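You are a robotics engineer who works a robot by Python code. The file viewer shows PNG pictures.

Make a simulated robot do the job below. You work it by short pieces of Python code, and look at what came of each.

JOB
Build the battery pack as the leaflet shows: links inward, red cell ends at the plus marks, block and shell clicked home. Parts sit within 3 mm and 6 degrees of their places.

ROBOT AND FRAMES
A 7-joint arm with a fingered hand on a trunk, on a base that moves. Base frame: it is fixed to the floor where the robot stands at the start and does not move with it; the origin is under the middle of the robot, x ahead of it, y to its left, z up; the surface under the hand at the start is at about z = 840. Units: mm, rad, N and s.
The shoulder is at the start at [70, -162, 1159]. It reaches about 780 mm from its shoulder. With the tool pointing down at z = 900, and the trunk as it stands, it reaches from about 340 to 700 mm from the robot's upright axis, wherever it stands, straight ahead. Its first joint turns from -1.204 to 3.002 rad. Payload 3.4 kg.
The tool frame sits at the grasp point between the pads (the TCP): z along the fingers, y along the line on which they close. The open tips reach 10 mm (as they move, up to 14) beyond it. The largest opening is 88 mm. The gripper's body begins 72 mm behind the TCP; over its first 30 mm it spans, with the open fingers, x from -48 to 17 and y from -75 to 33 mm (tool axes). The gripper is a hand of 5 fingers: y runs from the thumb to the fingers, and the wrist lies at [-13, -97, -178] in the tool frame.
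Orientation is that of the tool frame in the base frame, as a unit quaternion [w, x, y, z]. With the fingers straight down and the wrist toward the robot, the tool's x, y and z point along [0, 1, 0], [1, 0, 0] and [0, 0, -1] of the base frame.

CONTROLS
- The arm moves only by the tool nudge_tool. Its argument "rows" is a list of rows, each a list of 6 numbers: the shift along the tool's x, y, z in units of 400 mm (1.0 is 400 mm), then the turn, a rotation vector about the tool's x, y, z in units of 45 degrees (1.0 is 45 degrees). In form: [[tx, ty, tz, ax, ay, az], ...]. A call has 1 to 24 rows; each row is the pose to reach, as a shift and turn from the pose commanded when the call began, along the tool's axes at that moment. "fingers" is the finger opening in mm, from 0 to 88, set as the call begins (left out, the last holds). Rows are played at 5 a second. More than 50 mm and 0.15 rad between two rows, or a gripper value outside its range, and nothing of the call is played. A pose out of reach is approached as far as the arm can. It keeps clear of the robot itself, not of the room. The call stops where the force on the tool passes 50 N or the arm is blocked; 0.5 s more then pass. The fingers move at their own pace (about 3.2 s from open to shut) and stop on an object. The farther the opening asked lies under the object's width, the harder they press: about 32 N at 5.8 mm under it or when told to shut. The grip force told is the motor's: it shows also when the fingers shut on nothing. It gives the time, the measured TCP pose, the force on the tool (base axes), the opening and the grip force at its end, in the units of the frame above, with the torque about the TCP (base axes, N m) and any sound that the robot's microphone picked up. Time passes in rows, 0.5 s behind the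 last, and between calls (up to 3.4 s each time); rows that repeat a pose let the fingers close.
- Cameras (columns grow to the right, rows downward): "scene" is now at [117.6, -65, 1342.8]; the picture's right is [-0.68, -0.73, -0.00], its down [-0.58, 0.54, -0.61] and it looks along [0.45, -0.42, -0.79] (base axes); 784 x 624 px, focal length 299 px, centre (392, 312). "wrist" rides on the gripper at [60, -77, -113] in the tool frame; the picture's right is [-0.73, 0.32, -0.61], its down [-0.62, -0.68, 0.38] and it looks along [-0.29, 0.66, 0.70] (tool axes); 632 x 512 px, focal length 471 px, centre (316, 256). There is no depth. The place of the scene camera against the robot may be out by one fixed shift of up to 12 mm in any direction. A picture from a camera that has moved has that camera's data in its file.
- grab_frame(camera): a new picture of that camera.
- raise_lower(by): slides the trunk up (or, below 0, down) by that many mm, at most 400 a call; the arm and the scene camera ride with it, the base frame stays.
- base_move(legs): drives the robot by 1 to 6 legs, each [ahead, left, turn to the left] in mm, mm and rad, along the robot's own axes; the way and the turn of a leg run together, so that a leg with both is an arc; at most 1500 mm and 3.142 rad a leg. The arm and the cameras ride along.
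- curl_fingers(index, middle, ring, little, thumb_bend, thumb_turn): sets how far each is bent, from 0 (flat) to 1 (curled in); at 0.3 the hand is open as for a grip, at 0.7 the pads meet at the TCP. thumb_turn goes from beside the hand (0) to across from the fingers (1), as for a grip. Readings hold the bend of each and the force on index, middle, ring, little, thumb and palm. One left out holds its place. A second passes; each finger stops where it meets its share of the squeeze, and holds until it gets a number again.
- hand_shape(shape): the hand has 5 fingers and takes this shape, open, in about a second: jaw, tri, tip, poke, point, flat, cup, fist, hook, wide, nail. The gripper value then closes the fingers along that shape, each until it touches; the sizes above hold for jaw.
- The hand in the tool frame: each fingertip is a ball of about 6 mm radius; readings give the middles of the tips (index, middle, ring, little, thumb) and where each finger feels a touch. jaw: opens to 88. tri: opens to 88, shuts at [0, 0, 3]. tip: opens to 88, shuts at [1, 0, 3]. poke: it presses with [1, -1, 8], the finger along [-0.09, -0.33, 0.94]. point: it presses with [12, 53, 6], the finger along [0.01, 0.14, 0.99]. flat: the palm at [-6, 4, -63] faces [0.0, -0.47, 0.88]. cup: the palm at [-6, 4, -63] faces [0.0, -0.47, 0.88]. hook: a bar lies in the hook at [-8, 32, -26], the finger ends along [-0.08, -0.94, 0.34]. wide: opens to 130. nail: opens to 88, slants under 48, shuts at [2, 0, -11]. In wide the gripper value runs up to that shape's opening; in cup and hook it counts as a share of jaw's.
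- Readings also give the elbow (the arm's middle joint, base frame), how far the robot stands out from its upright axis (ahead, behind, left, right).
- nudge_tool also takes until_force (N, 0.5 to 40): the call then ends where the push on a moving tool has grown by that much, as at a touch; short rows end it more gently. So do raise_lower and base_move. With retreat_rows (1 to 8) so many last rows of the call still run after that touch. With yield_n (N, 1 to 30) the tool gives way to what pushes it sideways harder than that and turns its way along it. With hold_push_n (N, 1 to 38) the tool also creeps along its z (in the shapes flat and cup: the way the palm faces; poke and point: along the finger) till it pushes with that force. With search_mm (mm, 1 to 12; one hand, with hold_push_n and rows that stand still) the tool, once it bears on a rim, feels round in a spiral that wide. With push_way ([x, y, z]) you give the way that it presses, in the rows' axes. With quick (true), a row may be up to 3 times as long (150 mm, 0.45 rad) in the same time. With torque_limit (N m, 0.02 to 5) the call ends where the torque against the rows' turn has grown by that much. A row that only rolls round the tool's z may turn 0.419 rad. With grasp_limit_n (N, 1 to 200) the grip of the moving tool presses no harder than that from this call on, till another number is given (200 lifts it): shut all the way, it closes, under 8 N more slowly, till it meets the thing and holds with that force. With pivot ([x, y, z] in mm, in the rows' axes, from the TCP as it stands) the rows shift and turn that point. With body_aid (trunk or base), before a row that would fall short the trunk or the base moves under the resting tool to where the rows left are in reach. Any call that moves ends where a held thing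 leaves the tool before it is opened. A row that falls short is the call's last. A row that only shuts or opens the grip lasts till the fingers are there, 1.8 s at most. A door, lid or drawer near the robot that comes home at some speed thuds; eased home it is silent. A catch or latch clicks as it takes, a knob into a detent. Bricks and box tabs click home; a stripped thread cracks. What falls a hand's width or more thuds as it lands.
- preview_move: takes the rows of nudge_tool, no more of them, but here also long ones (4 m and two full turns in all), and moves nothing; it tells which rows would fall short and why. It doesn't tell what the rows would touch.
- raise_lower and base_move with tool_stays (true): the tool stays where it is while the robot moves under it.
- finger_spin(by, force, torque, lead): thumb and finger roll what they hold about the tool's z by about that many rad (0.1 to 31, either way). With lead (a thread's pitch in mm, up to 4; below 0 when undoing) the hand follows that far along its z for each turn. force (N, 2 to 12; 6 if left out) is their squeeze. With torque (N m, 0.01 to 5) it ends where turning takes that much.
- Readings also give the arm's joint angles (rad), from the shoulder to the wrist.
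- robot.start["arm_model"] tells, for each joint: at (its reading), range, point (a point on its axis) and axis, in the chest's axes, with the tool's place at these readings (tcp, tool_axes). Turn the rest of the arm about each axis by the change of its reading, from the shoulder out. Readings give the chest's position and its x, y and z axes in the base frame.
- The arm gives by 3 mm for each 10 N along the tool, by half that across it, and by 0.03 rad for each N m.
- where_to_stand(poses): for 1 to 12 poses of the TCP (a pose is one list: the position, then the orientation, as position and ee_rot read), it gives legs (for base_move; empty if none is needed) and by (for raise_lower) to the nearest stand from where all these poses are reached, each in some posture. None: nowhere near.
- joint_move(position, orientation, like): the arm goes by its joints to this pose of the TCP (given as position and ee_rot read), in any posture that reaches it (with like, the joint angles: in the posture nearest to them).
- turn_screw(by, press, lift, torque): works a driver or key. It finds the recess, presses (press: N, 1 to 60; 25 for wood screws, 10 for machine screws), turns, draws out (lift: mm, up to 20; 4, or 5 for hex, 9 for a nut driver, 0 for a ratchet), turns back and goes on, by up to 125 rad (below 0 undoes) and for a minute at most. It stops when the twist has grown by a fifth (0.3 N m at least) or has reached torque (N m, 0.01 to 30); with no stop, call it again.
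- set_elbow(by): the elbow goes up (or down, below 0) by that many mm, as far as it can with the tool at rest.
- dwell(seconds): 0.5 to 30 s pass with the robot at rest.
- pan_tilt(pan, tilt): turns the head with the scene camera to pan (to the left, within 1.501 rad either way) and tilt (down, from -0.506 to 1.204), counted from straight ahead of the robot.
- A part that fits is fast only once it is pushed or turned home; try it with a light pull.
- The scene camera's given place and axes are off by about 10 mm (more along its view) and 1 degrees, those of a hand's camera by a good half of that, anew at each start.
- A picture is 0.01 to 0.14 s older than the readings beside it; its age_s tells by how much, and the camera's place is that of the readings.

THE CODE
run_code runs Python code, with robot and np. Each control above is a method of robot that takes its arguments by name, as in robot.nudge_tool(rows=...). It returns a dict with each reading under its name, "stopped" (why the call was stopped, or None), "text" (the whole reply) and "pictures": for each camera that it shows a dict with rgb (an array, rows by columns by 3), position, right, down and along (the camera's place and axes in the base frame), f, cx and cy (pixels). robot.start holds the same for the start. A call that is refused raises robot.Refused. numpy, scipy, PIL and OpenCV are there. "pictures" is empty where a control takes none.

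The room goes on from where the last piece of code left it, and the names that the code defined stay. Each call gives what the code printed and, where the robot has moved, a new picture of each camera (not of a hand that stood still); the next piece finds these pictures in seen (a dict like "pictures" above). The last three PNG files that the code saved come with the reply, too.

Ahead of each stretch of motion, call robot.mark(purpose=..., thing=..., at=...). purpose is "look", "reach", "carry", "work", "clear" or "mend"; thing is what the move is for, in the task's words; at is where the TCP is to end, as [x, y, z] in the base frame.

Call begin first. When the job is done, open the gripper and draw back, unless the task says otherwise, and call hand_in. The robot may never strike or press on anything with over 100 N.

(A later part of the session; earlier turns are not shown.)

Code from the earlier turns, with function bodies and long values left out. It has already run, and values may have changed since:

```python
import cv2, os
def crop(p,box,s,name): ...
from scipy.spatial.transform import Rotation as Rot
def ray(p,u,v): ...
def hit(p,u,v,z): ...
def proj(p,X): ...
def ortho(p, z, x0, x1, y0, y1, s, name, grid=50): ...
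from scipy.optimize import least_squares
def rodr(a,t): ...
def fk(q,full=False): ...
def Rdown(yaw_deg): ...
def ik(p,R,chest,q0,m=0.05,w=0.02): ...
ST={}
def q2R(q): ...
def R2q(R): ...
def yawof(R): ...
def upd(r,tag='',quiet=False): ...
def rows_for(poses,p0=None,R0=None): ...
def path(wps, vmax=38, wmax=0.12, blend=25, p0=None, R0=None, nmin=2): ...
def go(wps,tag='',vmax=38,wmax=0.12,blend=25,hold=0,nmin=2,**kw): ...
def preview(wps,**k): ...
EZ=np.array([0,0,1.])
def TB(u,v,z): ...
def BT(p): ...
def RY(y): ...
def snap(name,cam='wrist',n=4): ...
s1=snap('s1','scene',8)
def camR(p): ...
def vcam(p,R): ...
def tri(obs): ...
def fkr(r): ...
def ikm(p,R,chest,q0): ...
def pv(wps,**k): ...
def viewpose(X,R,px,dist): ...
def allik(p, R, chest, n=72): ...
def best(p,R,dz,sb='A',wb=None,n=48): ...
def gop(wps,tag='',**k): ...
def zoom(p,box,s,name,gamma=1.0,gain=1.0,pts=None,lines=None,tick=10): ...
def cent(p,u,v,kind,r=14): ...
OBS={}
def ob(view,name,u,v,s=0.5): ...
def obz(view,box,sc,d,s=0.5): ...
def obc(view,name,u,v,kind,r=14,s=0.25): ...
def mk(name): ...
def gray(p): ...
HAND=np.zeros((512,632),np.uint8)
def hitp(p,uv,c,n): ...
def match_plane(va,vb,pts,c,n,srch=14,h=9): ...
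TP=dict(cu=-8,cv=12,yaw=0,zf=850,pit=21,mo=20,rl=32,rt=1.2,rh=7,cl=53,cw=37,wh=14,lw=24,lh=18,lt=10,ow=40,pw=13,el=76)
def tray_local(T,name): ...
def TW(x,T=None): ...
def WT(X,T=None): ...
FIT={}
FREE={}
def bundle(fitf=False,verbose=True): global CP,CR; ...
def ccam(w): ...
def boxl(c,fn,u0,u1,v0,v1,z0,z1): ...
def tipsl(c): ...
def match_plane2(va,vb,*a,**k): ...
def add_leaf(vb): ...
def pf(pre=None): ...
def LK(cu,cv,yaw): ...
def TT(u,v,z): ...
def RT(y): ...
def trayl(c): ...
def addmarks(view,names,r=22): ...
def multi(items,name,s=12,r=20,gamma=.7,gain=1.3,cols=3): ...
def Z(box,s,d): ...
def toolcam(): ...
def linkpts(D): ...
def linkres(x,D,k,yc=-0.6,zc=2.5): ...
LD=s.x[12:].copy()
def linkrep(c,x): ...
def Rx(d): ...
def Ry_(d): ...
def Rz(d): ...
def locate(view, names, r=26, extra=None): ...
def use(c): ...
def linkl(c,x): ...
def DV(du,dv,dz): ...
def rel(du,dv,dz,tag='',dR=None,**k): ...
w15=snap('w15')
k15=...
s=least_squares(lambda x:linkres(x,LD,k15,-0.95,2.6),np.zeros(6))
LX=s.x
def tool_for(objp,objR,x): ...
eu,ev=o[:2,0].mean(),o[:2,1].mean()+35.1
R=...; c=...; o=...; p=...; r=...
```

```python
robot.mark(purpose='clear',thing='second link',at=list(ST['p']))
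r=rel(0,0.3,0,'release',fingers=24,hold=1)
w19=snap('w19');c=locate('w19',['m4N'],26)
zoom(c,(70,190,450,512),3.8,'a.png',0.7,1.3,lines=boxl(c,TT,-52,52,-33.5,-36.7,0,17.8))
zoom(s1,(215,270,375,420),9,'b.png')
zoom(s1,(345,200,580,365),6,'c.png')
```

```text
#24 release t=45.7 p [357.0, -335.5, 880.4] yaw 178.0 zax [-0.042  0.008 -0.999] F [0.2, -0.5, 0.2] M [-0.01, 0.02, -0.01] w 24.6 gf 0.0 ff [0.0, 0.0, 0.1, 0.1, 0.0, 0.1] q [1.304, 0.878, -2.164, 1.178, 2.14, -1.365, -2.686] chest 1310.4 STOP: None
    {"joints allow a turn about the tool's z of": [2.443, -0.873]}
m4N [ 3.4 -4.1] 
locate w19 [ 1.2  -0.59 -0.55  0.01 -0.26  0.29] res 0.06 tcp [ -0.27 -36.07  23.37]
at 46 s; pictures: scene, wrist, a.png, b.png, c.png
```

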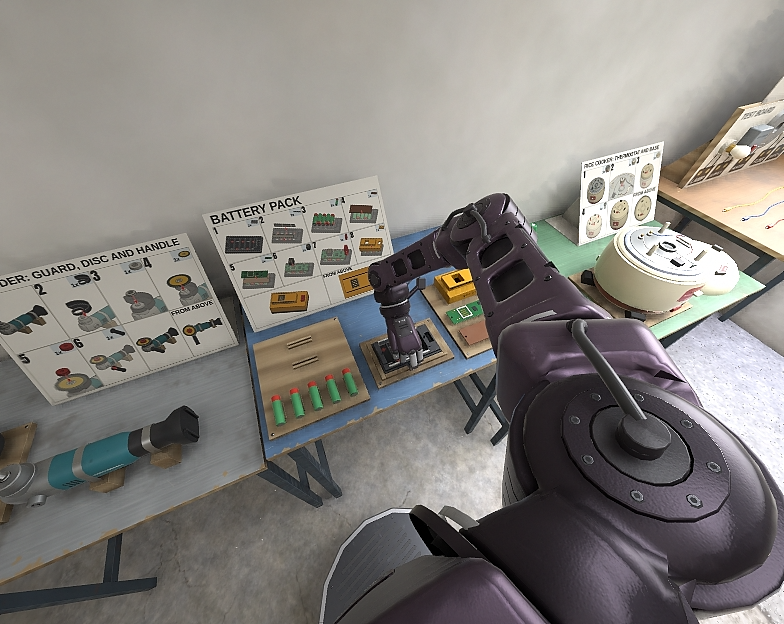

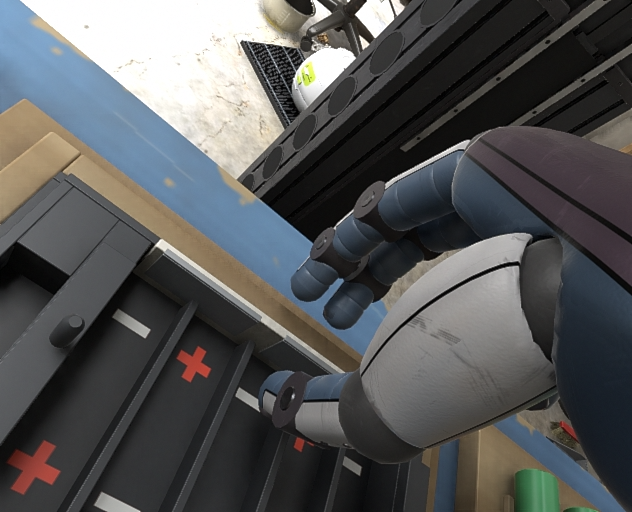

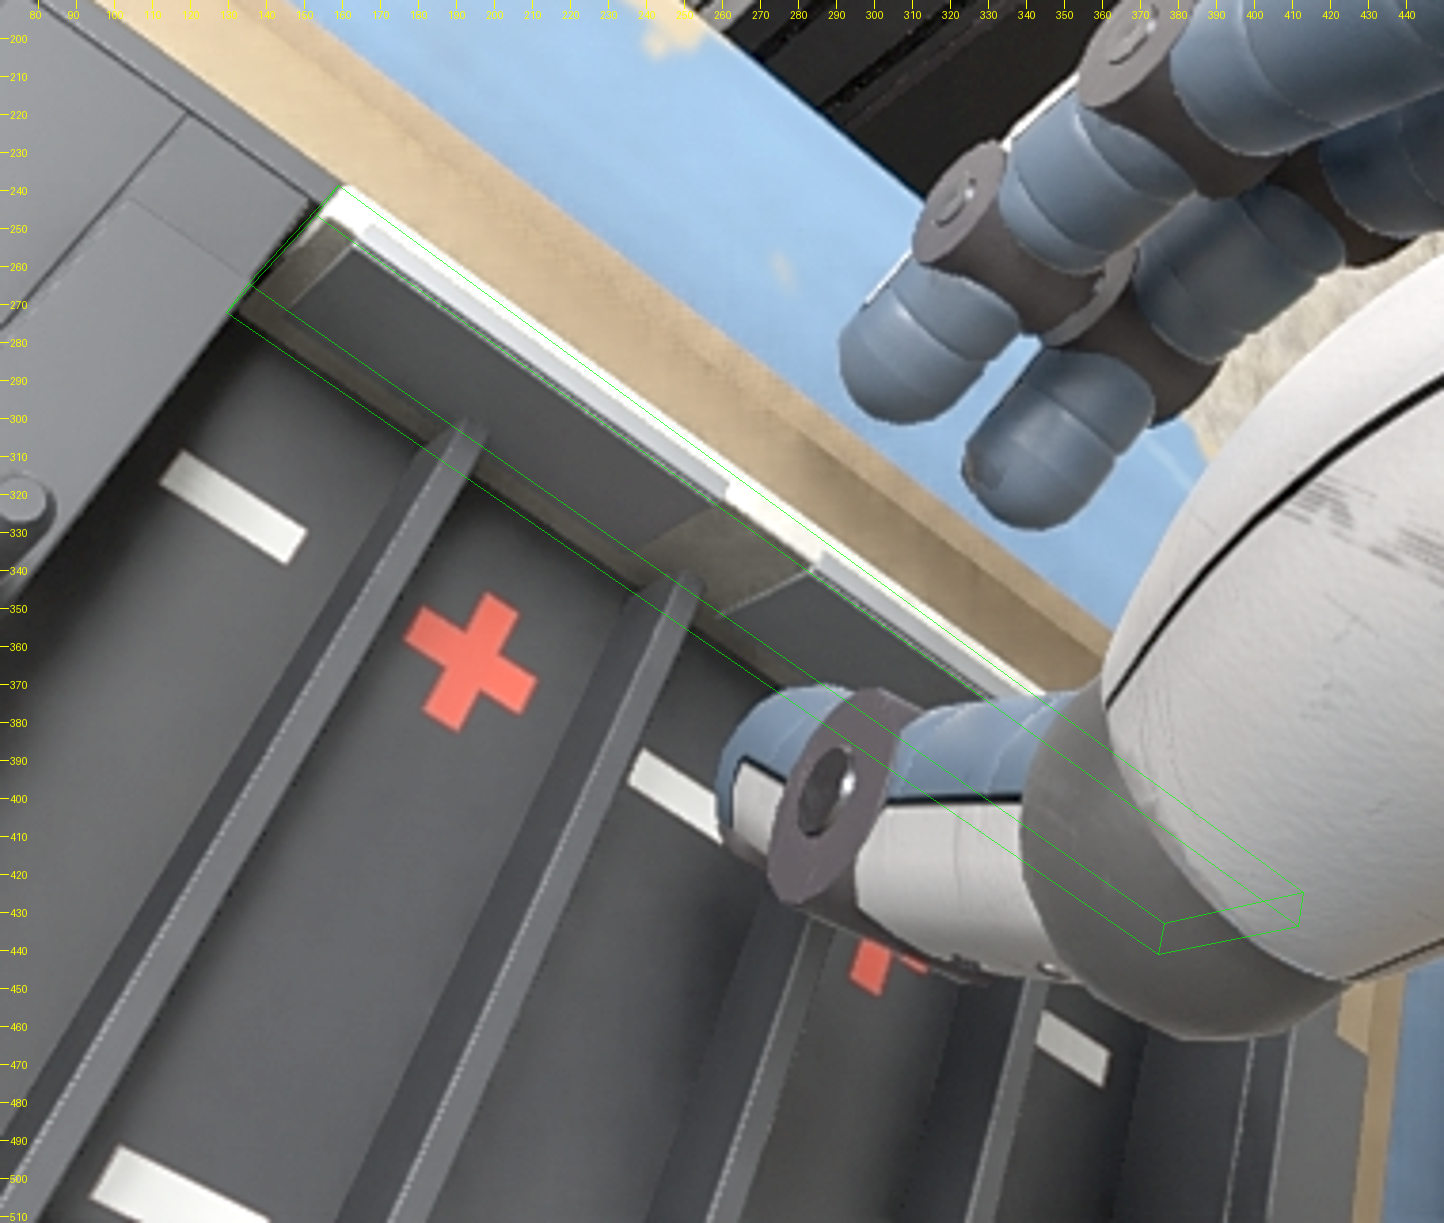

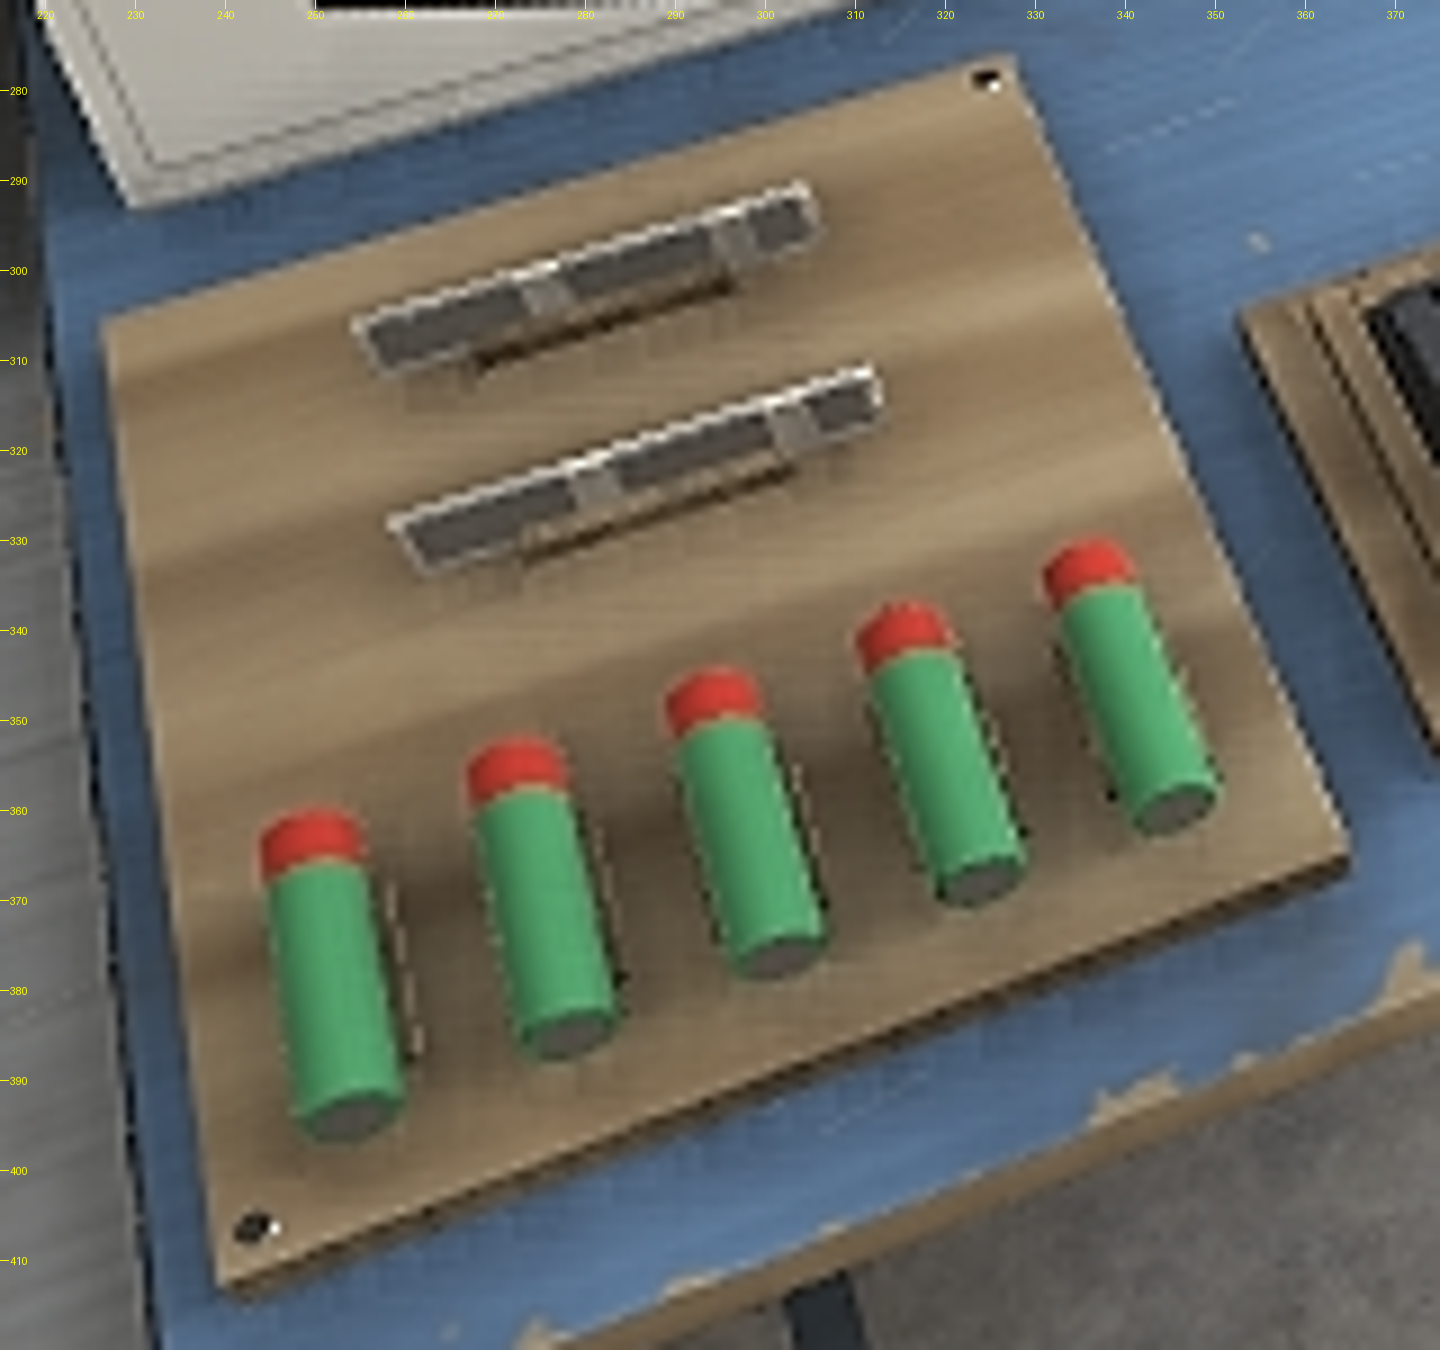

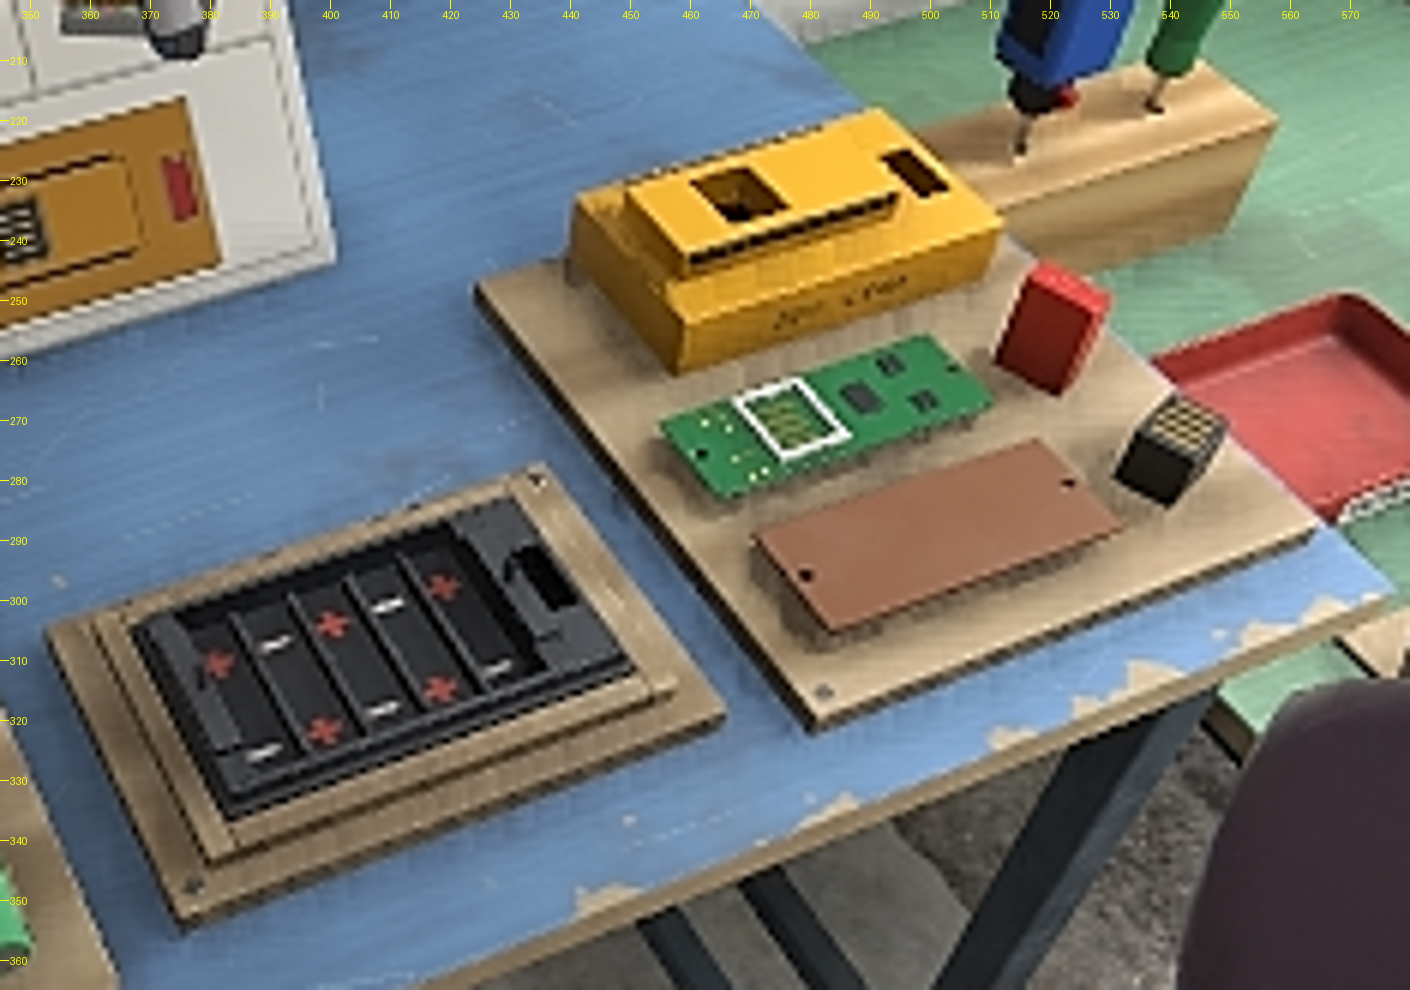

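```python
so={**Z((215,270),9,dict(bLc=(1015,54),K1RF=(807,181),K1LF=(351,317),chip1=(1258,241))),**Z((345,200),6,dict(m1F=(218,663),m2F=(275,643),m3F=(331,624),m4F=(386,605),m5F=(443,587),m2N=(323,729),m3N=(382,708),m4N=(440,688)))}
X=[FREE[k] if k in FREE else TW(tray_local(TP,k)) for k in so];uv=list(so.values())
X.append(tri([(FIT['w1'],317.5,381),(FIT['w2'],345,297)])[0]);uv.append((345+336/6,200+260/6))
X.append(tri([(FIT['w0'],112,225),(FIT['w5'],136,87)])[0]);uv.append((215+131/9,270+209/9))
X.append(tri([(FIT['w0'],71,232),(FIT['w5'],70,109)])[0]);uv.append((215+102/9,270+322/9))
X=np.array(X);uv=np.array(uv)
def sc(x,b=s1):
    M=Rot.from_rotvec(x[3:]/1000).as_matrix()@camR(b);return dict(b,position=b['position']+x[:3],right=M[:,0],down=M[:,1],along=M[:,2])
s=least_squares(lambda x:np.r_[((proj(sc(x),X)-uv)/.3).ravel(),x[:3]/15,x[3:]/20],np.zeros(6));SC=sc(s.x);SCX=s.x;print(s.x.round(1),np.abs(proj(SC,X)-uv).max())
for x,y in [(350,1118),(567,1035),(777,955),(979,881),(1173,809)]: print(BT(hit(SC,215+x/9,270+y/9,861.3)).round(1))
print('boardL',[BT(hit(SC,215+x/9,270+y/9,852.2)).round(1) for x,y in[(219,1283),(1350,853)]])
def sh(x,y,z): return BT(hit(SC,345+x/6,200+y/6,z)).round(1).tolist()
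print('sheet',[sh(*q,864) for q in[(751,538),(1036,438),(1123,529),(834,629),(806,575),(1069,482)]])
print('pcb',[sh(*q,864) for q in[(659,421),(927,333),(995,401),(727,500),(701,454),(953,369)]])
print('shell',[sh(*q,852) for q in[(678,374),(987,271)]],[sh(*q,885) for q in[(575,195),(878,108),(1003,219),(682,322)]])
print('btn',[sh(*q,852) for q in[(996,362),(1057,394)]],'block',[sh(*q,852) for q in[(1115,475),(1168,506)]])
# pins
pl=tri([(FIT['w4'],20+803/6,95+100/6),(FIT['w2'],368/5.5,310+402/5.5),(FIT['w11'],70+52/3.8,190+462/3.8),(FIT['w9'],70+52/3.8,190+523/3.8)]);print('pinL',WT(pl[0]),pl[1])
pr=tri([(FIT['w4'],130+795/6,260+395/6),(FIT['w15'],170/3,150+567/3)]);print('pinR',WT(pr[0]),pr[1])
```

```text
[  6.2  -3.6  -8.6 -10.6 -19.1   3.4] 0.8392892907225473
[-309.4  -51.3  861.3]
[-269.6  -50.7  861.3]
[-229.5  -50.2  861.3]
[-189.6  -50.3  861.3]
[-149.7  -50.2  861.3]
boardL [array([-337.9,  -68.9,  852.2]), array([-119.6,  -68.7,  852.2])]
sheet [[147.5, 4.6, 864.0], [272.6, 5.2, 864.0], [271.3, -45.1, 864.0], [150.2, -43.0, 864.0], [155.4, -18.2, 864.0], [268.9, -18.3, 864.0]]
pcb [[148.7, 69.9, 864.0], [271.2, 70.7, 864.0], [271.2, 27.9, 864.0], [149.8, 24.1, 864.0], [153.8, 48.3, 864.0], [267.7, 49.2, 864.0]]
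shell [[177.9, 100.4, 852.0], [329.1, 103.4, 852.0]] [[171.7, 180.7, 885.0], [319.7, 181.5, 885.0], [320.5, 97.6, 885.0], [170.2, 95.4, 885.0]]
btn [[297.2, 55.5, 852.0], [307.3, 30.6, 852.0]] block [[298.5, -14.3, 852.0], [305.7, -35.1, 852.0]]
pinL [-56.24683897   0.28926497  29.34406683] [array([0.9, 0.1]), array([0. , 0.4]), array([-1.6,  0.7]), array([-0.3, -0.7])]
pinR [56.14053959  0.13785718 29.65843522] [array([-0.2, -0.5]), array([-0.8, -0.6])]
at 46 s; pictures: none, as the robot has not moved
```

```python
use(FIT['w19'])
tgt=TB(-149.5,-14,898)
robot.mark(purpose='reach',thing='cell for bay 4',at=list(TB(-149.5,-17.7,868)))
wps=[(ST['p']+[0,0,32],RY(178)),(TB(-135,-16,912),RY(179)),(tgt,RY(180))]
print(pv(wps+[(TB(-149.5,-17.7,867),RY(183))],vmax=28))
r=gop(wps,'over cell',vmax=28,blend=18,fingers=86)
r=upd(robot.hand_shape(shape='tip'),'tip');print(r['fingertips'])
w20=snap('w20');c=ccam(w20);print(BT(c['tp']))
def cyll(c,A,B,r=9,col=(255,0,255,170)):
    a=np.linspace(0,2*np.pi,41);d=(B-A)/np.linalg.norm(B-A);e1=np.cross(d,EZ);e1/=np.linalg.norm(e1);e2=np.cross(d,e1)
    L=[proj(c,X+r*(np.outer(np.cos(a),e1)+np.outer(np.sin(a),e2))) for X in(A,B)]
    w=c['position']-A;w=w-d*(w@d);D=np.linalg.norm(w);w/=D;t=np.cross(d,w)
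    for s in(-1,1):
        n=w*r/D+s*t*np.sqrt(1-(r/D)**2);L.append(proj(c,np.array([A+r*n,B+r*n])))
    return [dict(c=col,l=l) for l in L]
zoom(c,(120,230,450,512),4.2,'a.png',0.8,1.1,lines=cyll(c,TB(-149.5,-50.2,861.3),TB(-149.8,14.8,861.3))+tipsl(c))
```

```text
every row is in reach
#25 over cell t=47.8 p [414.9, -199.2, 897.4] yaw 179.7 zax [-0.001  0.002 -1.   ] F [0.1, 0.4, 0.2] M [0.0, 0.0, -0.04] w 81.2 gf 0.2 ff [0.0, 0.1, 0.0, 0.1, 0.1, 0.0] q [1.354, 0.606, -2.112, 1.216, 2.173, -1.323, -2.41] chest 1311.3 STOP: None
    {"joints allow a turn about the tool's z of": [1.745, -1.222]}
#26 tip t=48.7 p [415.0, -199.3, 897.2] yaw 180.0 zax [-0.001  0.002 -1.   ] F [-0.4, 0.8, -0.3] M [0.02, -0.01, 0.0] w 83.0 gf 0.1 ff [0.0, 0.1, 0.0, 0.0, 0.1, 0.1] q [1.354, 0.606, -2.112, 1.215, 2.173, -1.325, -2.414] chest 1311.3 STOP: None
[[0.4, 49.2, 2.2], [-7.8, -3.2, -37.6], [-20.8, -4.8, -46.3], [-30.2, -7.3, -52.4], [-0.3, -50.1, 0.6]]
[-151.70060132  -15.52851378  898.0032799 ]
at 49 s; pictures: scene, wrist, a.png
```

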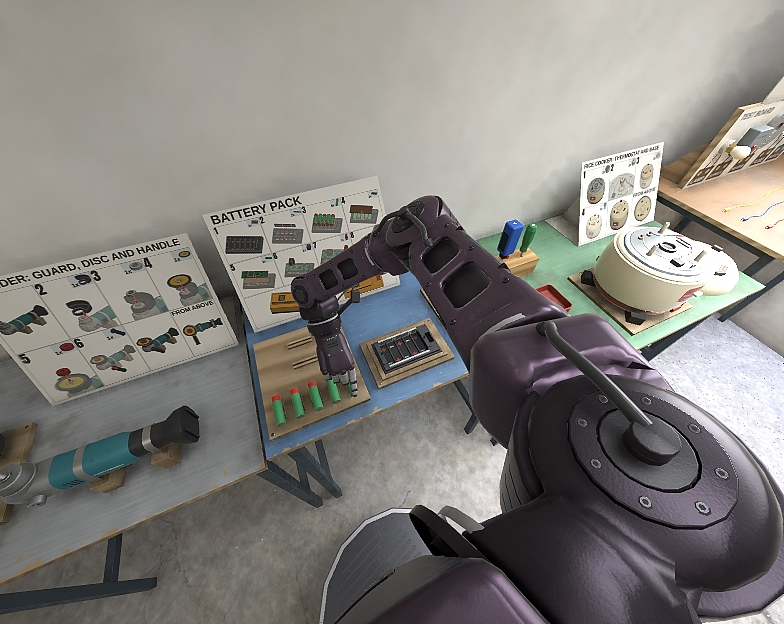

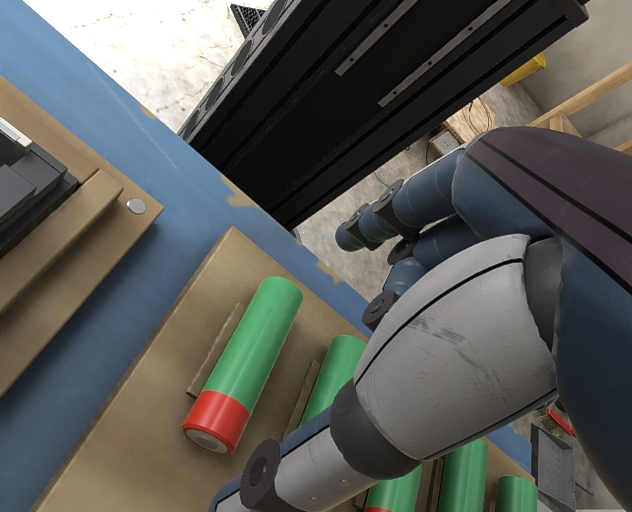

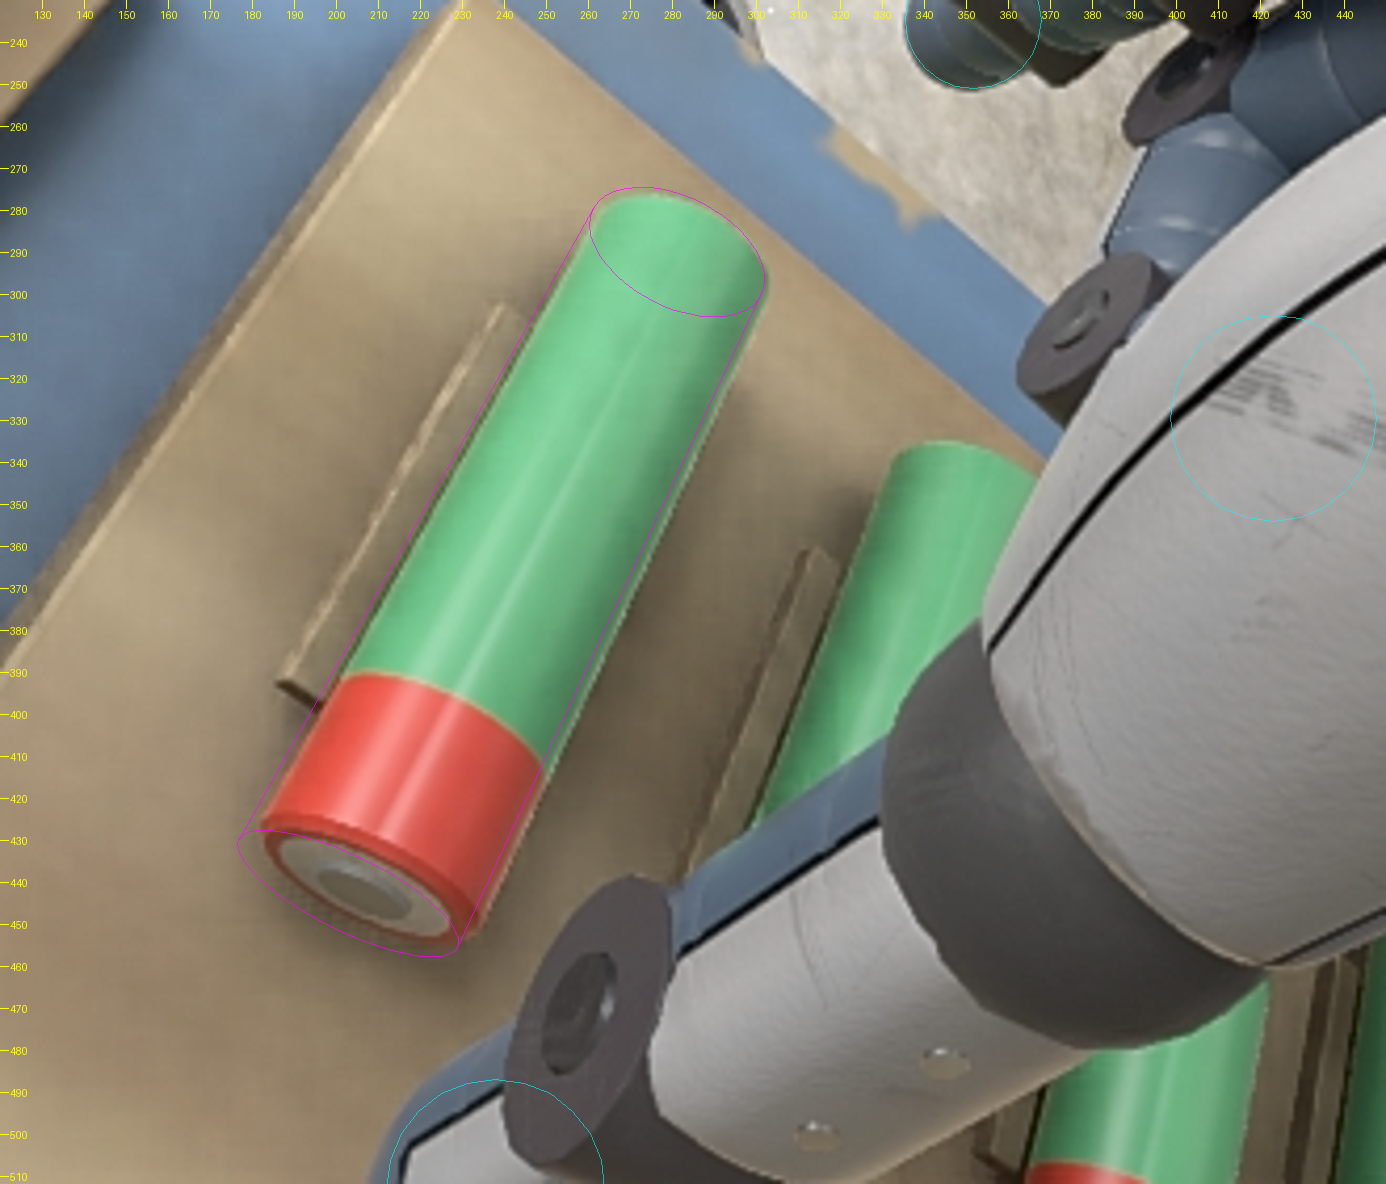

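```python
from scipy.ndimage import map_coordinates
def edgefit(c,model,x0,sig,mask=None,Rs=(7,4,2.5),prior=None,img=None,thr=5,verbose=True):
    # model(x) -> list of pixel polylines (fixed sample counts)
    im=cv2.GaussianBlur((255*(c['rgb']/255.)**.7 if img is None else img).astype(np.float32),(0,0),.7)
    if im.ndim==2: im=im[...,None]
    x=np.array(x0,float);x0=x.copy()
    for R in Rs:
        Ls=model(x);Pp=np.vstack(Ls);T=np.vstack([np.gradient(l,axis=0) for l in Ls]);N=np.stack([-T[:,1],T[:,0]],1);N/=np.linalg.norm(N,axis=1)[:,None]+1e-9
        t=np.arange(-R-.5,R+.51,.25);Q=Pp[:,None]+t[None,:,None]*N[:,None]
        v=np.stack([map_coordinates(im[...,k],[Q[...,1]-.5,Q[...,0]-.5],order=3,mode='nearest') for k in range(im.shape[2])],-1)
        g=np.linalg.norm(v[:,4:]-v[:,:-4],axis=-1);tt=t[2:-2]
        j=(g*(1-.25*(tt/R)**2)).argmax(1);gm=g[np.arange(len(j)),j]
        ok=(gm>thr)&(j>0)&(j<len(tt)-1)&(Pp[:,0]>3)&(Pp[:,1]>3)&(Pp[:,0]<im.shape[1]-3)&(Pp[:,1]<im.shape[0]-3)
        if mask is not None: ok&=mask[np.clip(Pp[:,1].astype(int),0,mask.shape[0]-1),np.clip(Pp[:,0].astype(int),0,mask.shape[1]-1)]==0
        E=Pp+tt[j][:,None]*N
        def f(y):
            e=((np.vstack(model(y))-E)*N).sum(1)[ok]/(.25*R);e=np.sign(e)*np.sqrt(np.log1p(e*e))
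            return np.r_[e,(y-x0)/sig,prior(y) if prior else []]
        s=least_squares(f,x,x_scale=np.minimum(sig,1));x=s.x
    e=((np.vstack(model(x))-E)*N).sum(1)[ok];sd=np.sqrt(np.diag(np.linalg.pinv(s.jac.T@s.jac)))
    if verbose: print('edgefit',x.round(2),'sd',sd.round(2),'n',ok.sum(),'inl',(abs(e)<.8).sum())
    return x
def seg(A,B,n): return np.linspace(np.array(A,float),np.array(B,float),n)
CL=64.6;CRAD=9.1
def cellmodel(c,A,B,r=None):
    # A: end nearer the camera
    r=r or CRAD;d=(B-A)/np.linalg.norm(B-A);w=c['position']-A;w=w-d*(w@d);D=np.linalg.norm(w);w/=D;t=np.cross(d,w);L=[]
    for s in(-1,1):
        n=w*r/D+s*t*np.sqrt(1-(r/D)**2);L.append(proj(c,seg(A+r*n+2*d,B+r*n-2*d,24)))
    a=np.linspace(-1.1,1.1,14)
    L.append(proj(c,B+(r-.5)*(np.outer(np.cos(a),w)+np.outer(np.sin(a),t))))
    L.append(proj(c,A+(r-.7)*(-np.outer(np.cos(a),w)+np.outer(np.sin(a),t))))
    return L
def cellness(c):
    a=c['rgb'].astype(np.float32)+8;R,G,B=a[...,0],a[...,1],a[...,2]
    return 200*np.clip(np.maximum((G-np.maximum(R,B))/G/.25,((R-G)/R-.25)/.3),0,1)
def cellAB(x,fn,c):
    a=np.radians(x[3]);b=np.radians(x[4]) if len(x)>4 else 0;h=CL/2*np.array([-np.sin(a)*np.cos(b),np.cos(a)*np.cos(b),np.sin(b)])
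    A,B=fn(*(x[:3]-h)),fn(*(x[:3]+h))
    return (A,B) if np.linalg.norm(A-c['position'])<np.linalg.norm(B-c['position']) else (B,A)
def fitcell(c,u,v,mask=None):
    return edgefit(c,lambda x:cellmodel(c,*cellAB(x,TB,c)),[u,v,861.2,.3],np.array([3,3,.3,1.5]),mask=HAND if mask is None else mask,img=cellness(c),Rs=(10,5,2.5),thr=15)
x=fitcell(c,-149.6,-17.7)
zoom(c,(120,230,450,512),3,'b.png',0.8,1.1,lines=cellmodel(c,*cellAB(x,TB,c)))
use(c);tgt=TB(x[0],x[1]-0.5,867.0)
robot.mark(purpose='reach',thing='cell for bay 4',at=list(tgt))
r=gop([(tgt+[0,0,14],RY(180+x[3])),(tgt,RY(180+x[3]))],'at cell',vmax=11,blend=6,fingers=77);print(r['fingertips'])
w21=snap('w21');c=ccam(w21);print(BT(c['tp']));x=fitcell(c,x[0],x[1])
zoom(c,(120,200,450,512),4.2,'a.png',0.8,1.1,lines=cellmodel(c,*cellAB(x,TB,c))+tipsl(c))
```

```text
edgefit [-150.49  -18.5   860.88    0.35] sd [0.08 0.14 0.2  0.13] n 66 inl 56
#27 at cell t=50.1 p [411.8, -201.3, 868.3] yaw 180.0 zax [-0.002  0.003 -1.   ] F [-0.2, 1.1, -0.5] M [-0.01, 0.01, -0.02] w 75.3 gf 0.0 ff [0.0, 0.0, 0.0, 0.1, 0.0, 0.0] q [1.271, 0.567, -2.093, 1.112, 2.161, -1.311, -2.468] chest 1311.3 STOP: None
    {"joints allow a turn about the tool's z of": [2.269, -1.222]}
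[[0.1, 44.9, 2.7], [-6.4, -3.0, -39.2], [-20.8, -4.8, -46.3], [-30.2, -7.3, -52.4], [0.6, -44.8, 2.0]]
[-148.80974059  -17.62677813  868.4150371 ]
edgefit [-150.36  -19.19  861.29    0.38] sd [0.13 0.33 0.26 0.16] n 47 inl 43
at 50 s; pictures: scene, wrist, b.png, a.png
```

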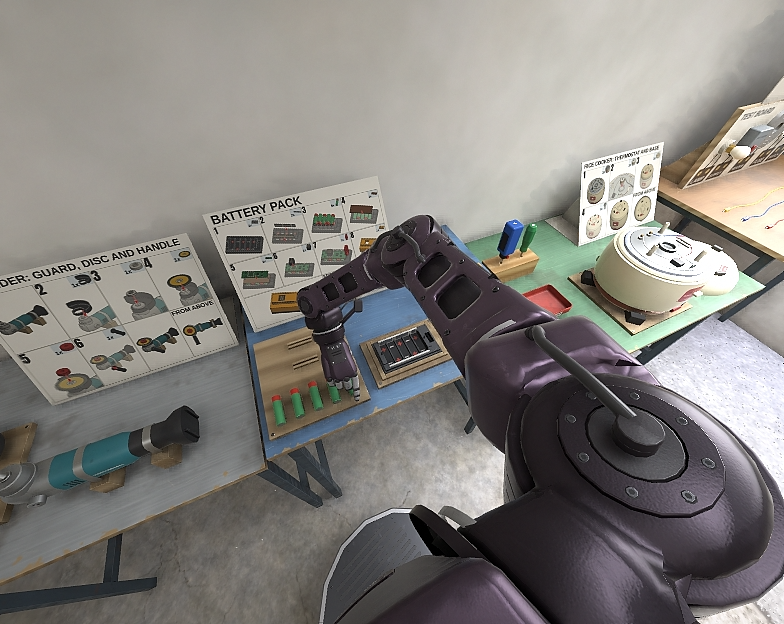

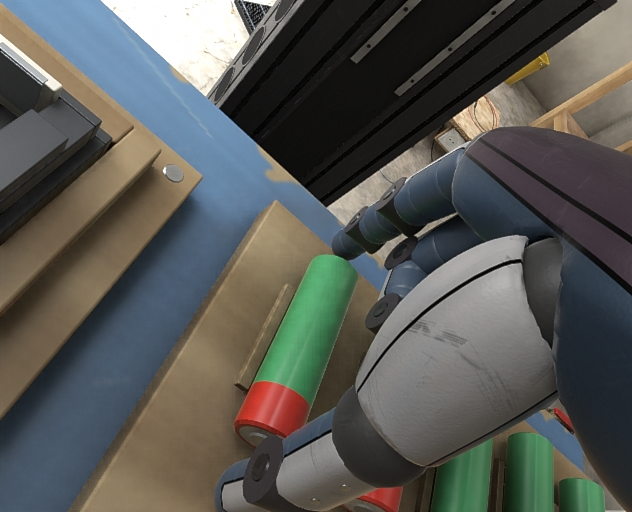

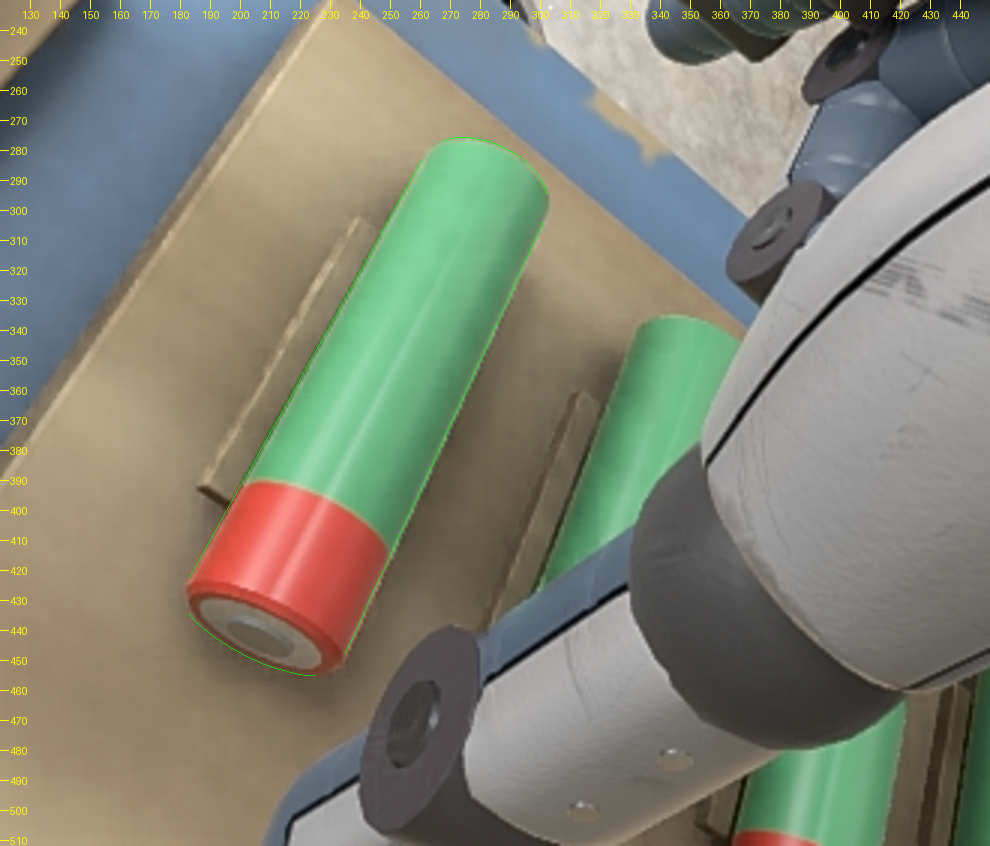

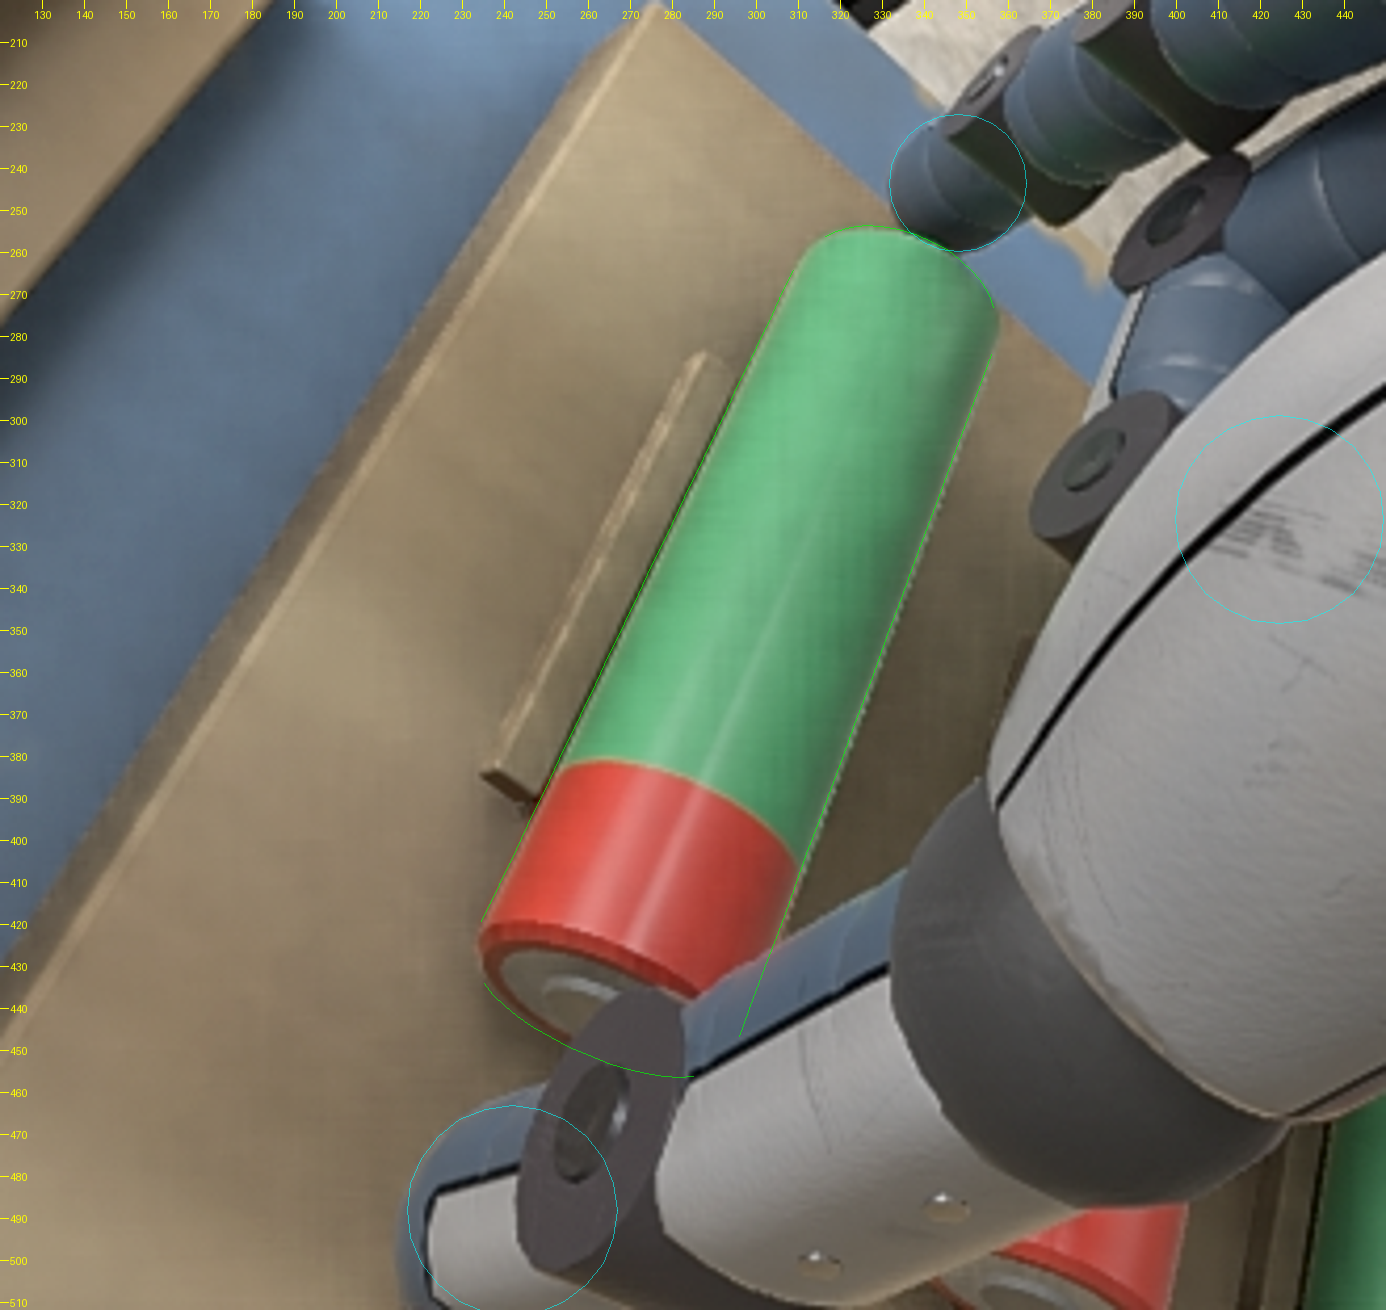

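```python
CMD={'p':tgt.copy(),'R':RY(180.35)}
def go(wps,tag='',vmax=38,wmax=0.12,blend=25,hold=0,nmin=2,base=None,**kw):
    p0,R0=base if base is not None else (ST['p'],ST['R'])
    poses=path(wps,vmax,wmax,blend,p0,R0,nmin);poses+=[poses[-1]]*hold
    off=(CMD['p']+.35*(ST['p']-CMD['p']))-p0
    while poses:
        ch,poses=poses[:24],poses[24:]
        r=upd(robot.nudge_tool(rows=rows_for(ch,p0,R0),**kw),tag)
        p0,R0=ch[-1];CMD.update(p=p0+off,R=R0)
        if r['stopped'] or any('out of reach' in k for k in r): CMD.update(p=ST['p'].copy(),R=ST['R']);break
    return r
def cbase(): return CMD['p']+.35*(ST['p']-CMD['p']),ST['R']
def goa(wps,tag='',**k): return gop(wps,tag,base=cbase(),**k)
r=rel(-1.6,-1.5,-0.8,'centre')
r=rel(0,0,0,'grip',fingers=0,grasp_limit_n=10);print(r['fingertips'])
w22=snap('w22');c=ccam(w22);print(BT(c['tp']))
HM=HAND.copy();cv2.fillPoly(HM,[np.array([(215,512),(215,450),(245,410),(320,385),(340,420)]),np.array([(315,230),(325,262),(360,285),(380,250)])],1)
x=fitcell(c,x[0],x[1],HM)
zoom(c,(120,200,450,512),4.2,'a.png',0.8,1.1,lines=cellmodel(c,*cellAB(x,TB,c))+tipsl(c))
```

```text
#28 centre t=50.7 p [412.9, -198.0, 866.2] yaw 180.0 zax [-0.001  0.002 -1.   ] F [0.1, 0.9, -0.1] M [0.0, 0.0, 0.01] w 75.3 gf 0.1 ff [0.0, 0.1, 0.1, 0.0, 0.0, 0.1] q [1.269, 0.562, -2.091, 1.115, 2.159, -1.306, -2.461] chest 1311.3 STOP: None
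    {"joints allow a turn about the tool's z of": [2.269, -1.222]}
#29 grip t=52.4 p [413.0, -198.0, 866.4] yaw 180.0 zax [-0.001  0.002 -1.   ] F [0.4, 1.5, 0.4] M [0.0, 0.0, -0.03] w 63.3 gf 10.8 ff [9.6, 0.1, 0.0, 0.1, 9.8, 0.1] q [1.269, 0.562, -2.091, 1.115, 2.159, -1.306, -2.461] chest 1311.3 STOP: None
    {'mean force': [0.31, 0.08, 0.34], 'touch': [[0.2, 33.2, 4.3], None, None, None, [-0.6, -31.8, 3.1]], "joints allow a turn about the tool's z of": [2.269, -1.222]}
[[-0.2, 36.1, 3.6], [-7.2, -2.9, -47.1], [-20.7, -4.8, -50.8], [-30.2, -5.0, -56.2], [0.3, -36.5, 3.3]]
[-151.9795666   -17.65477733  867.07511517]
edgefit [-150.39  -18.22  861.19    0.48] sd [0.13 0.38 0.26 0.16] n 44 inl 40
at 52 s; pictures: scene, wrist, a.png
```

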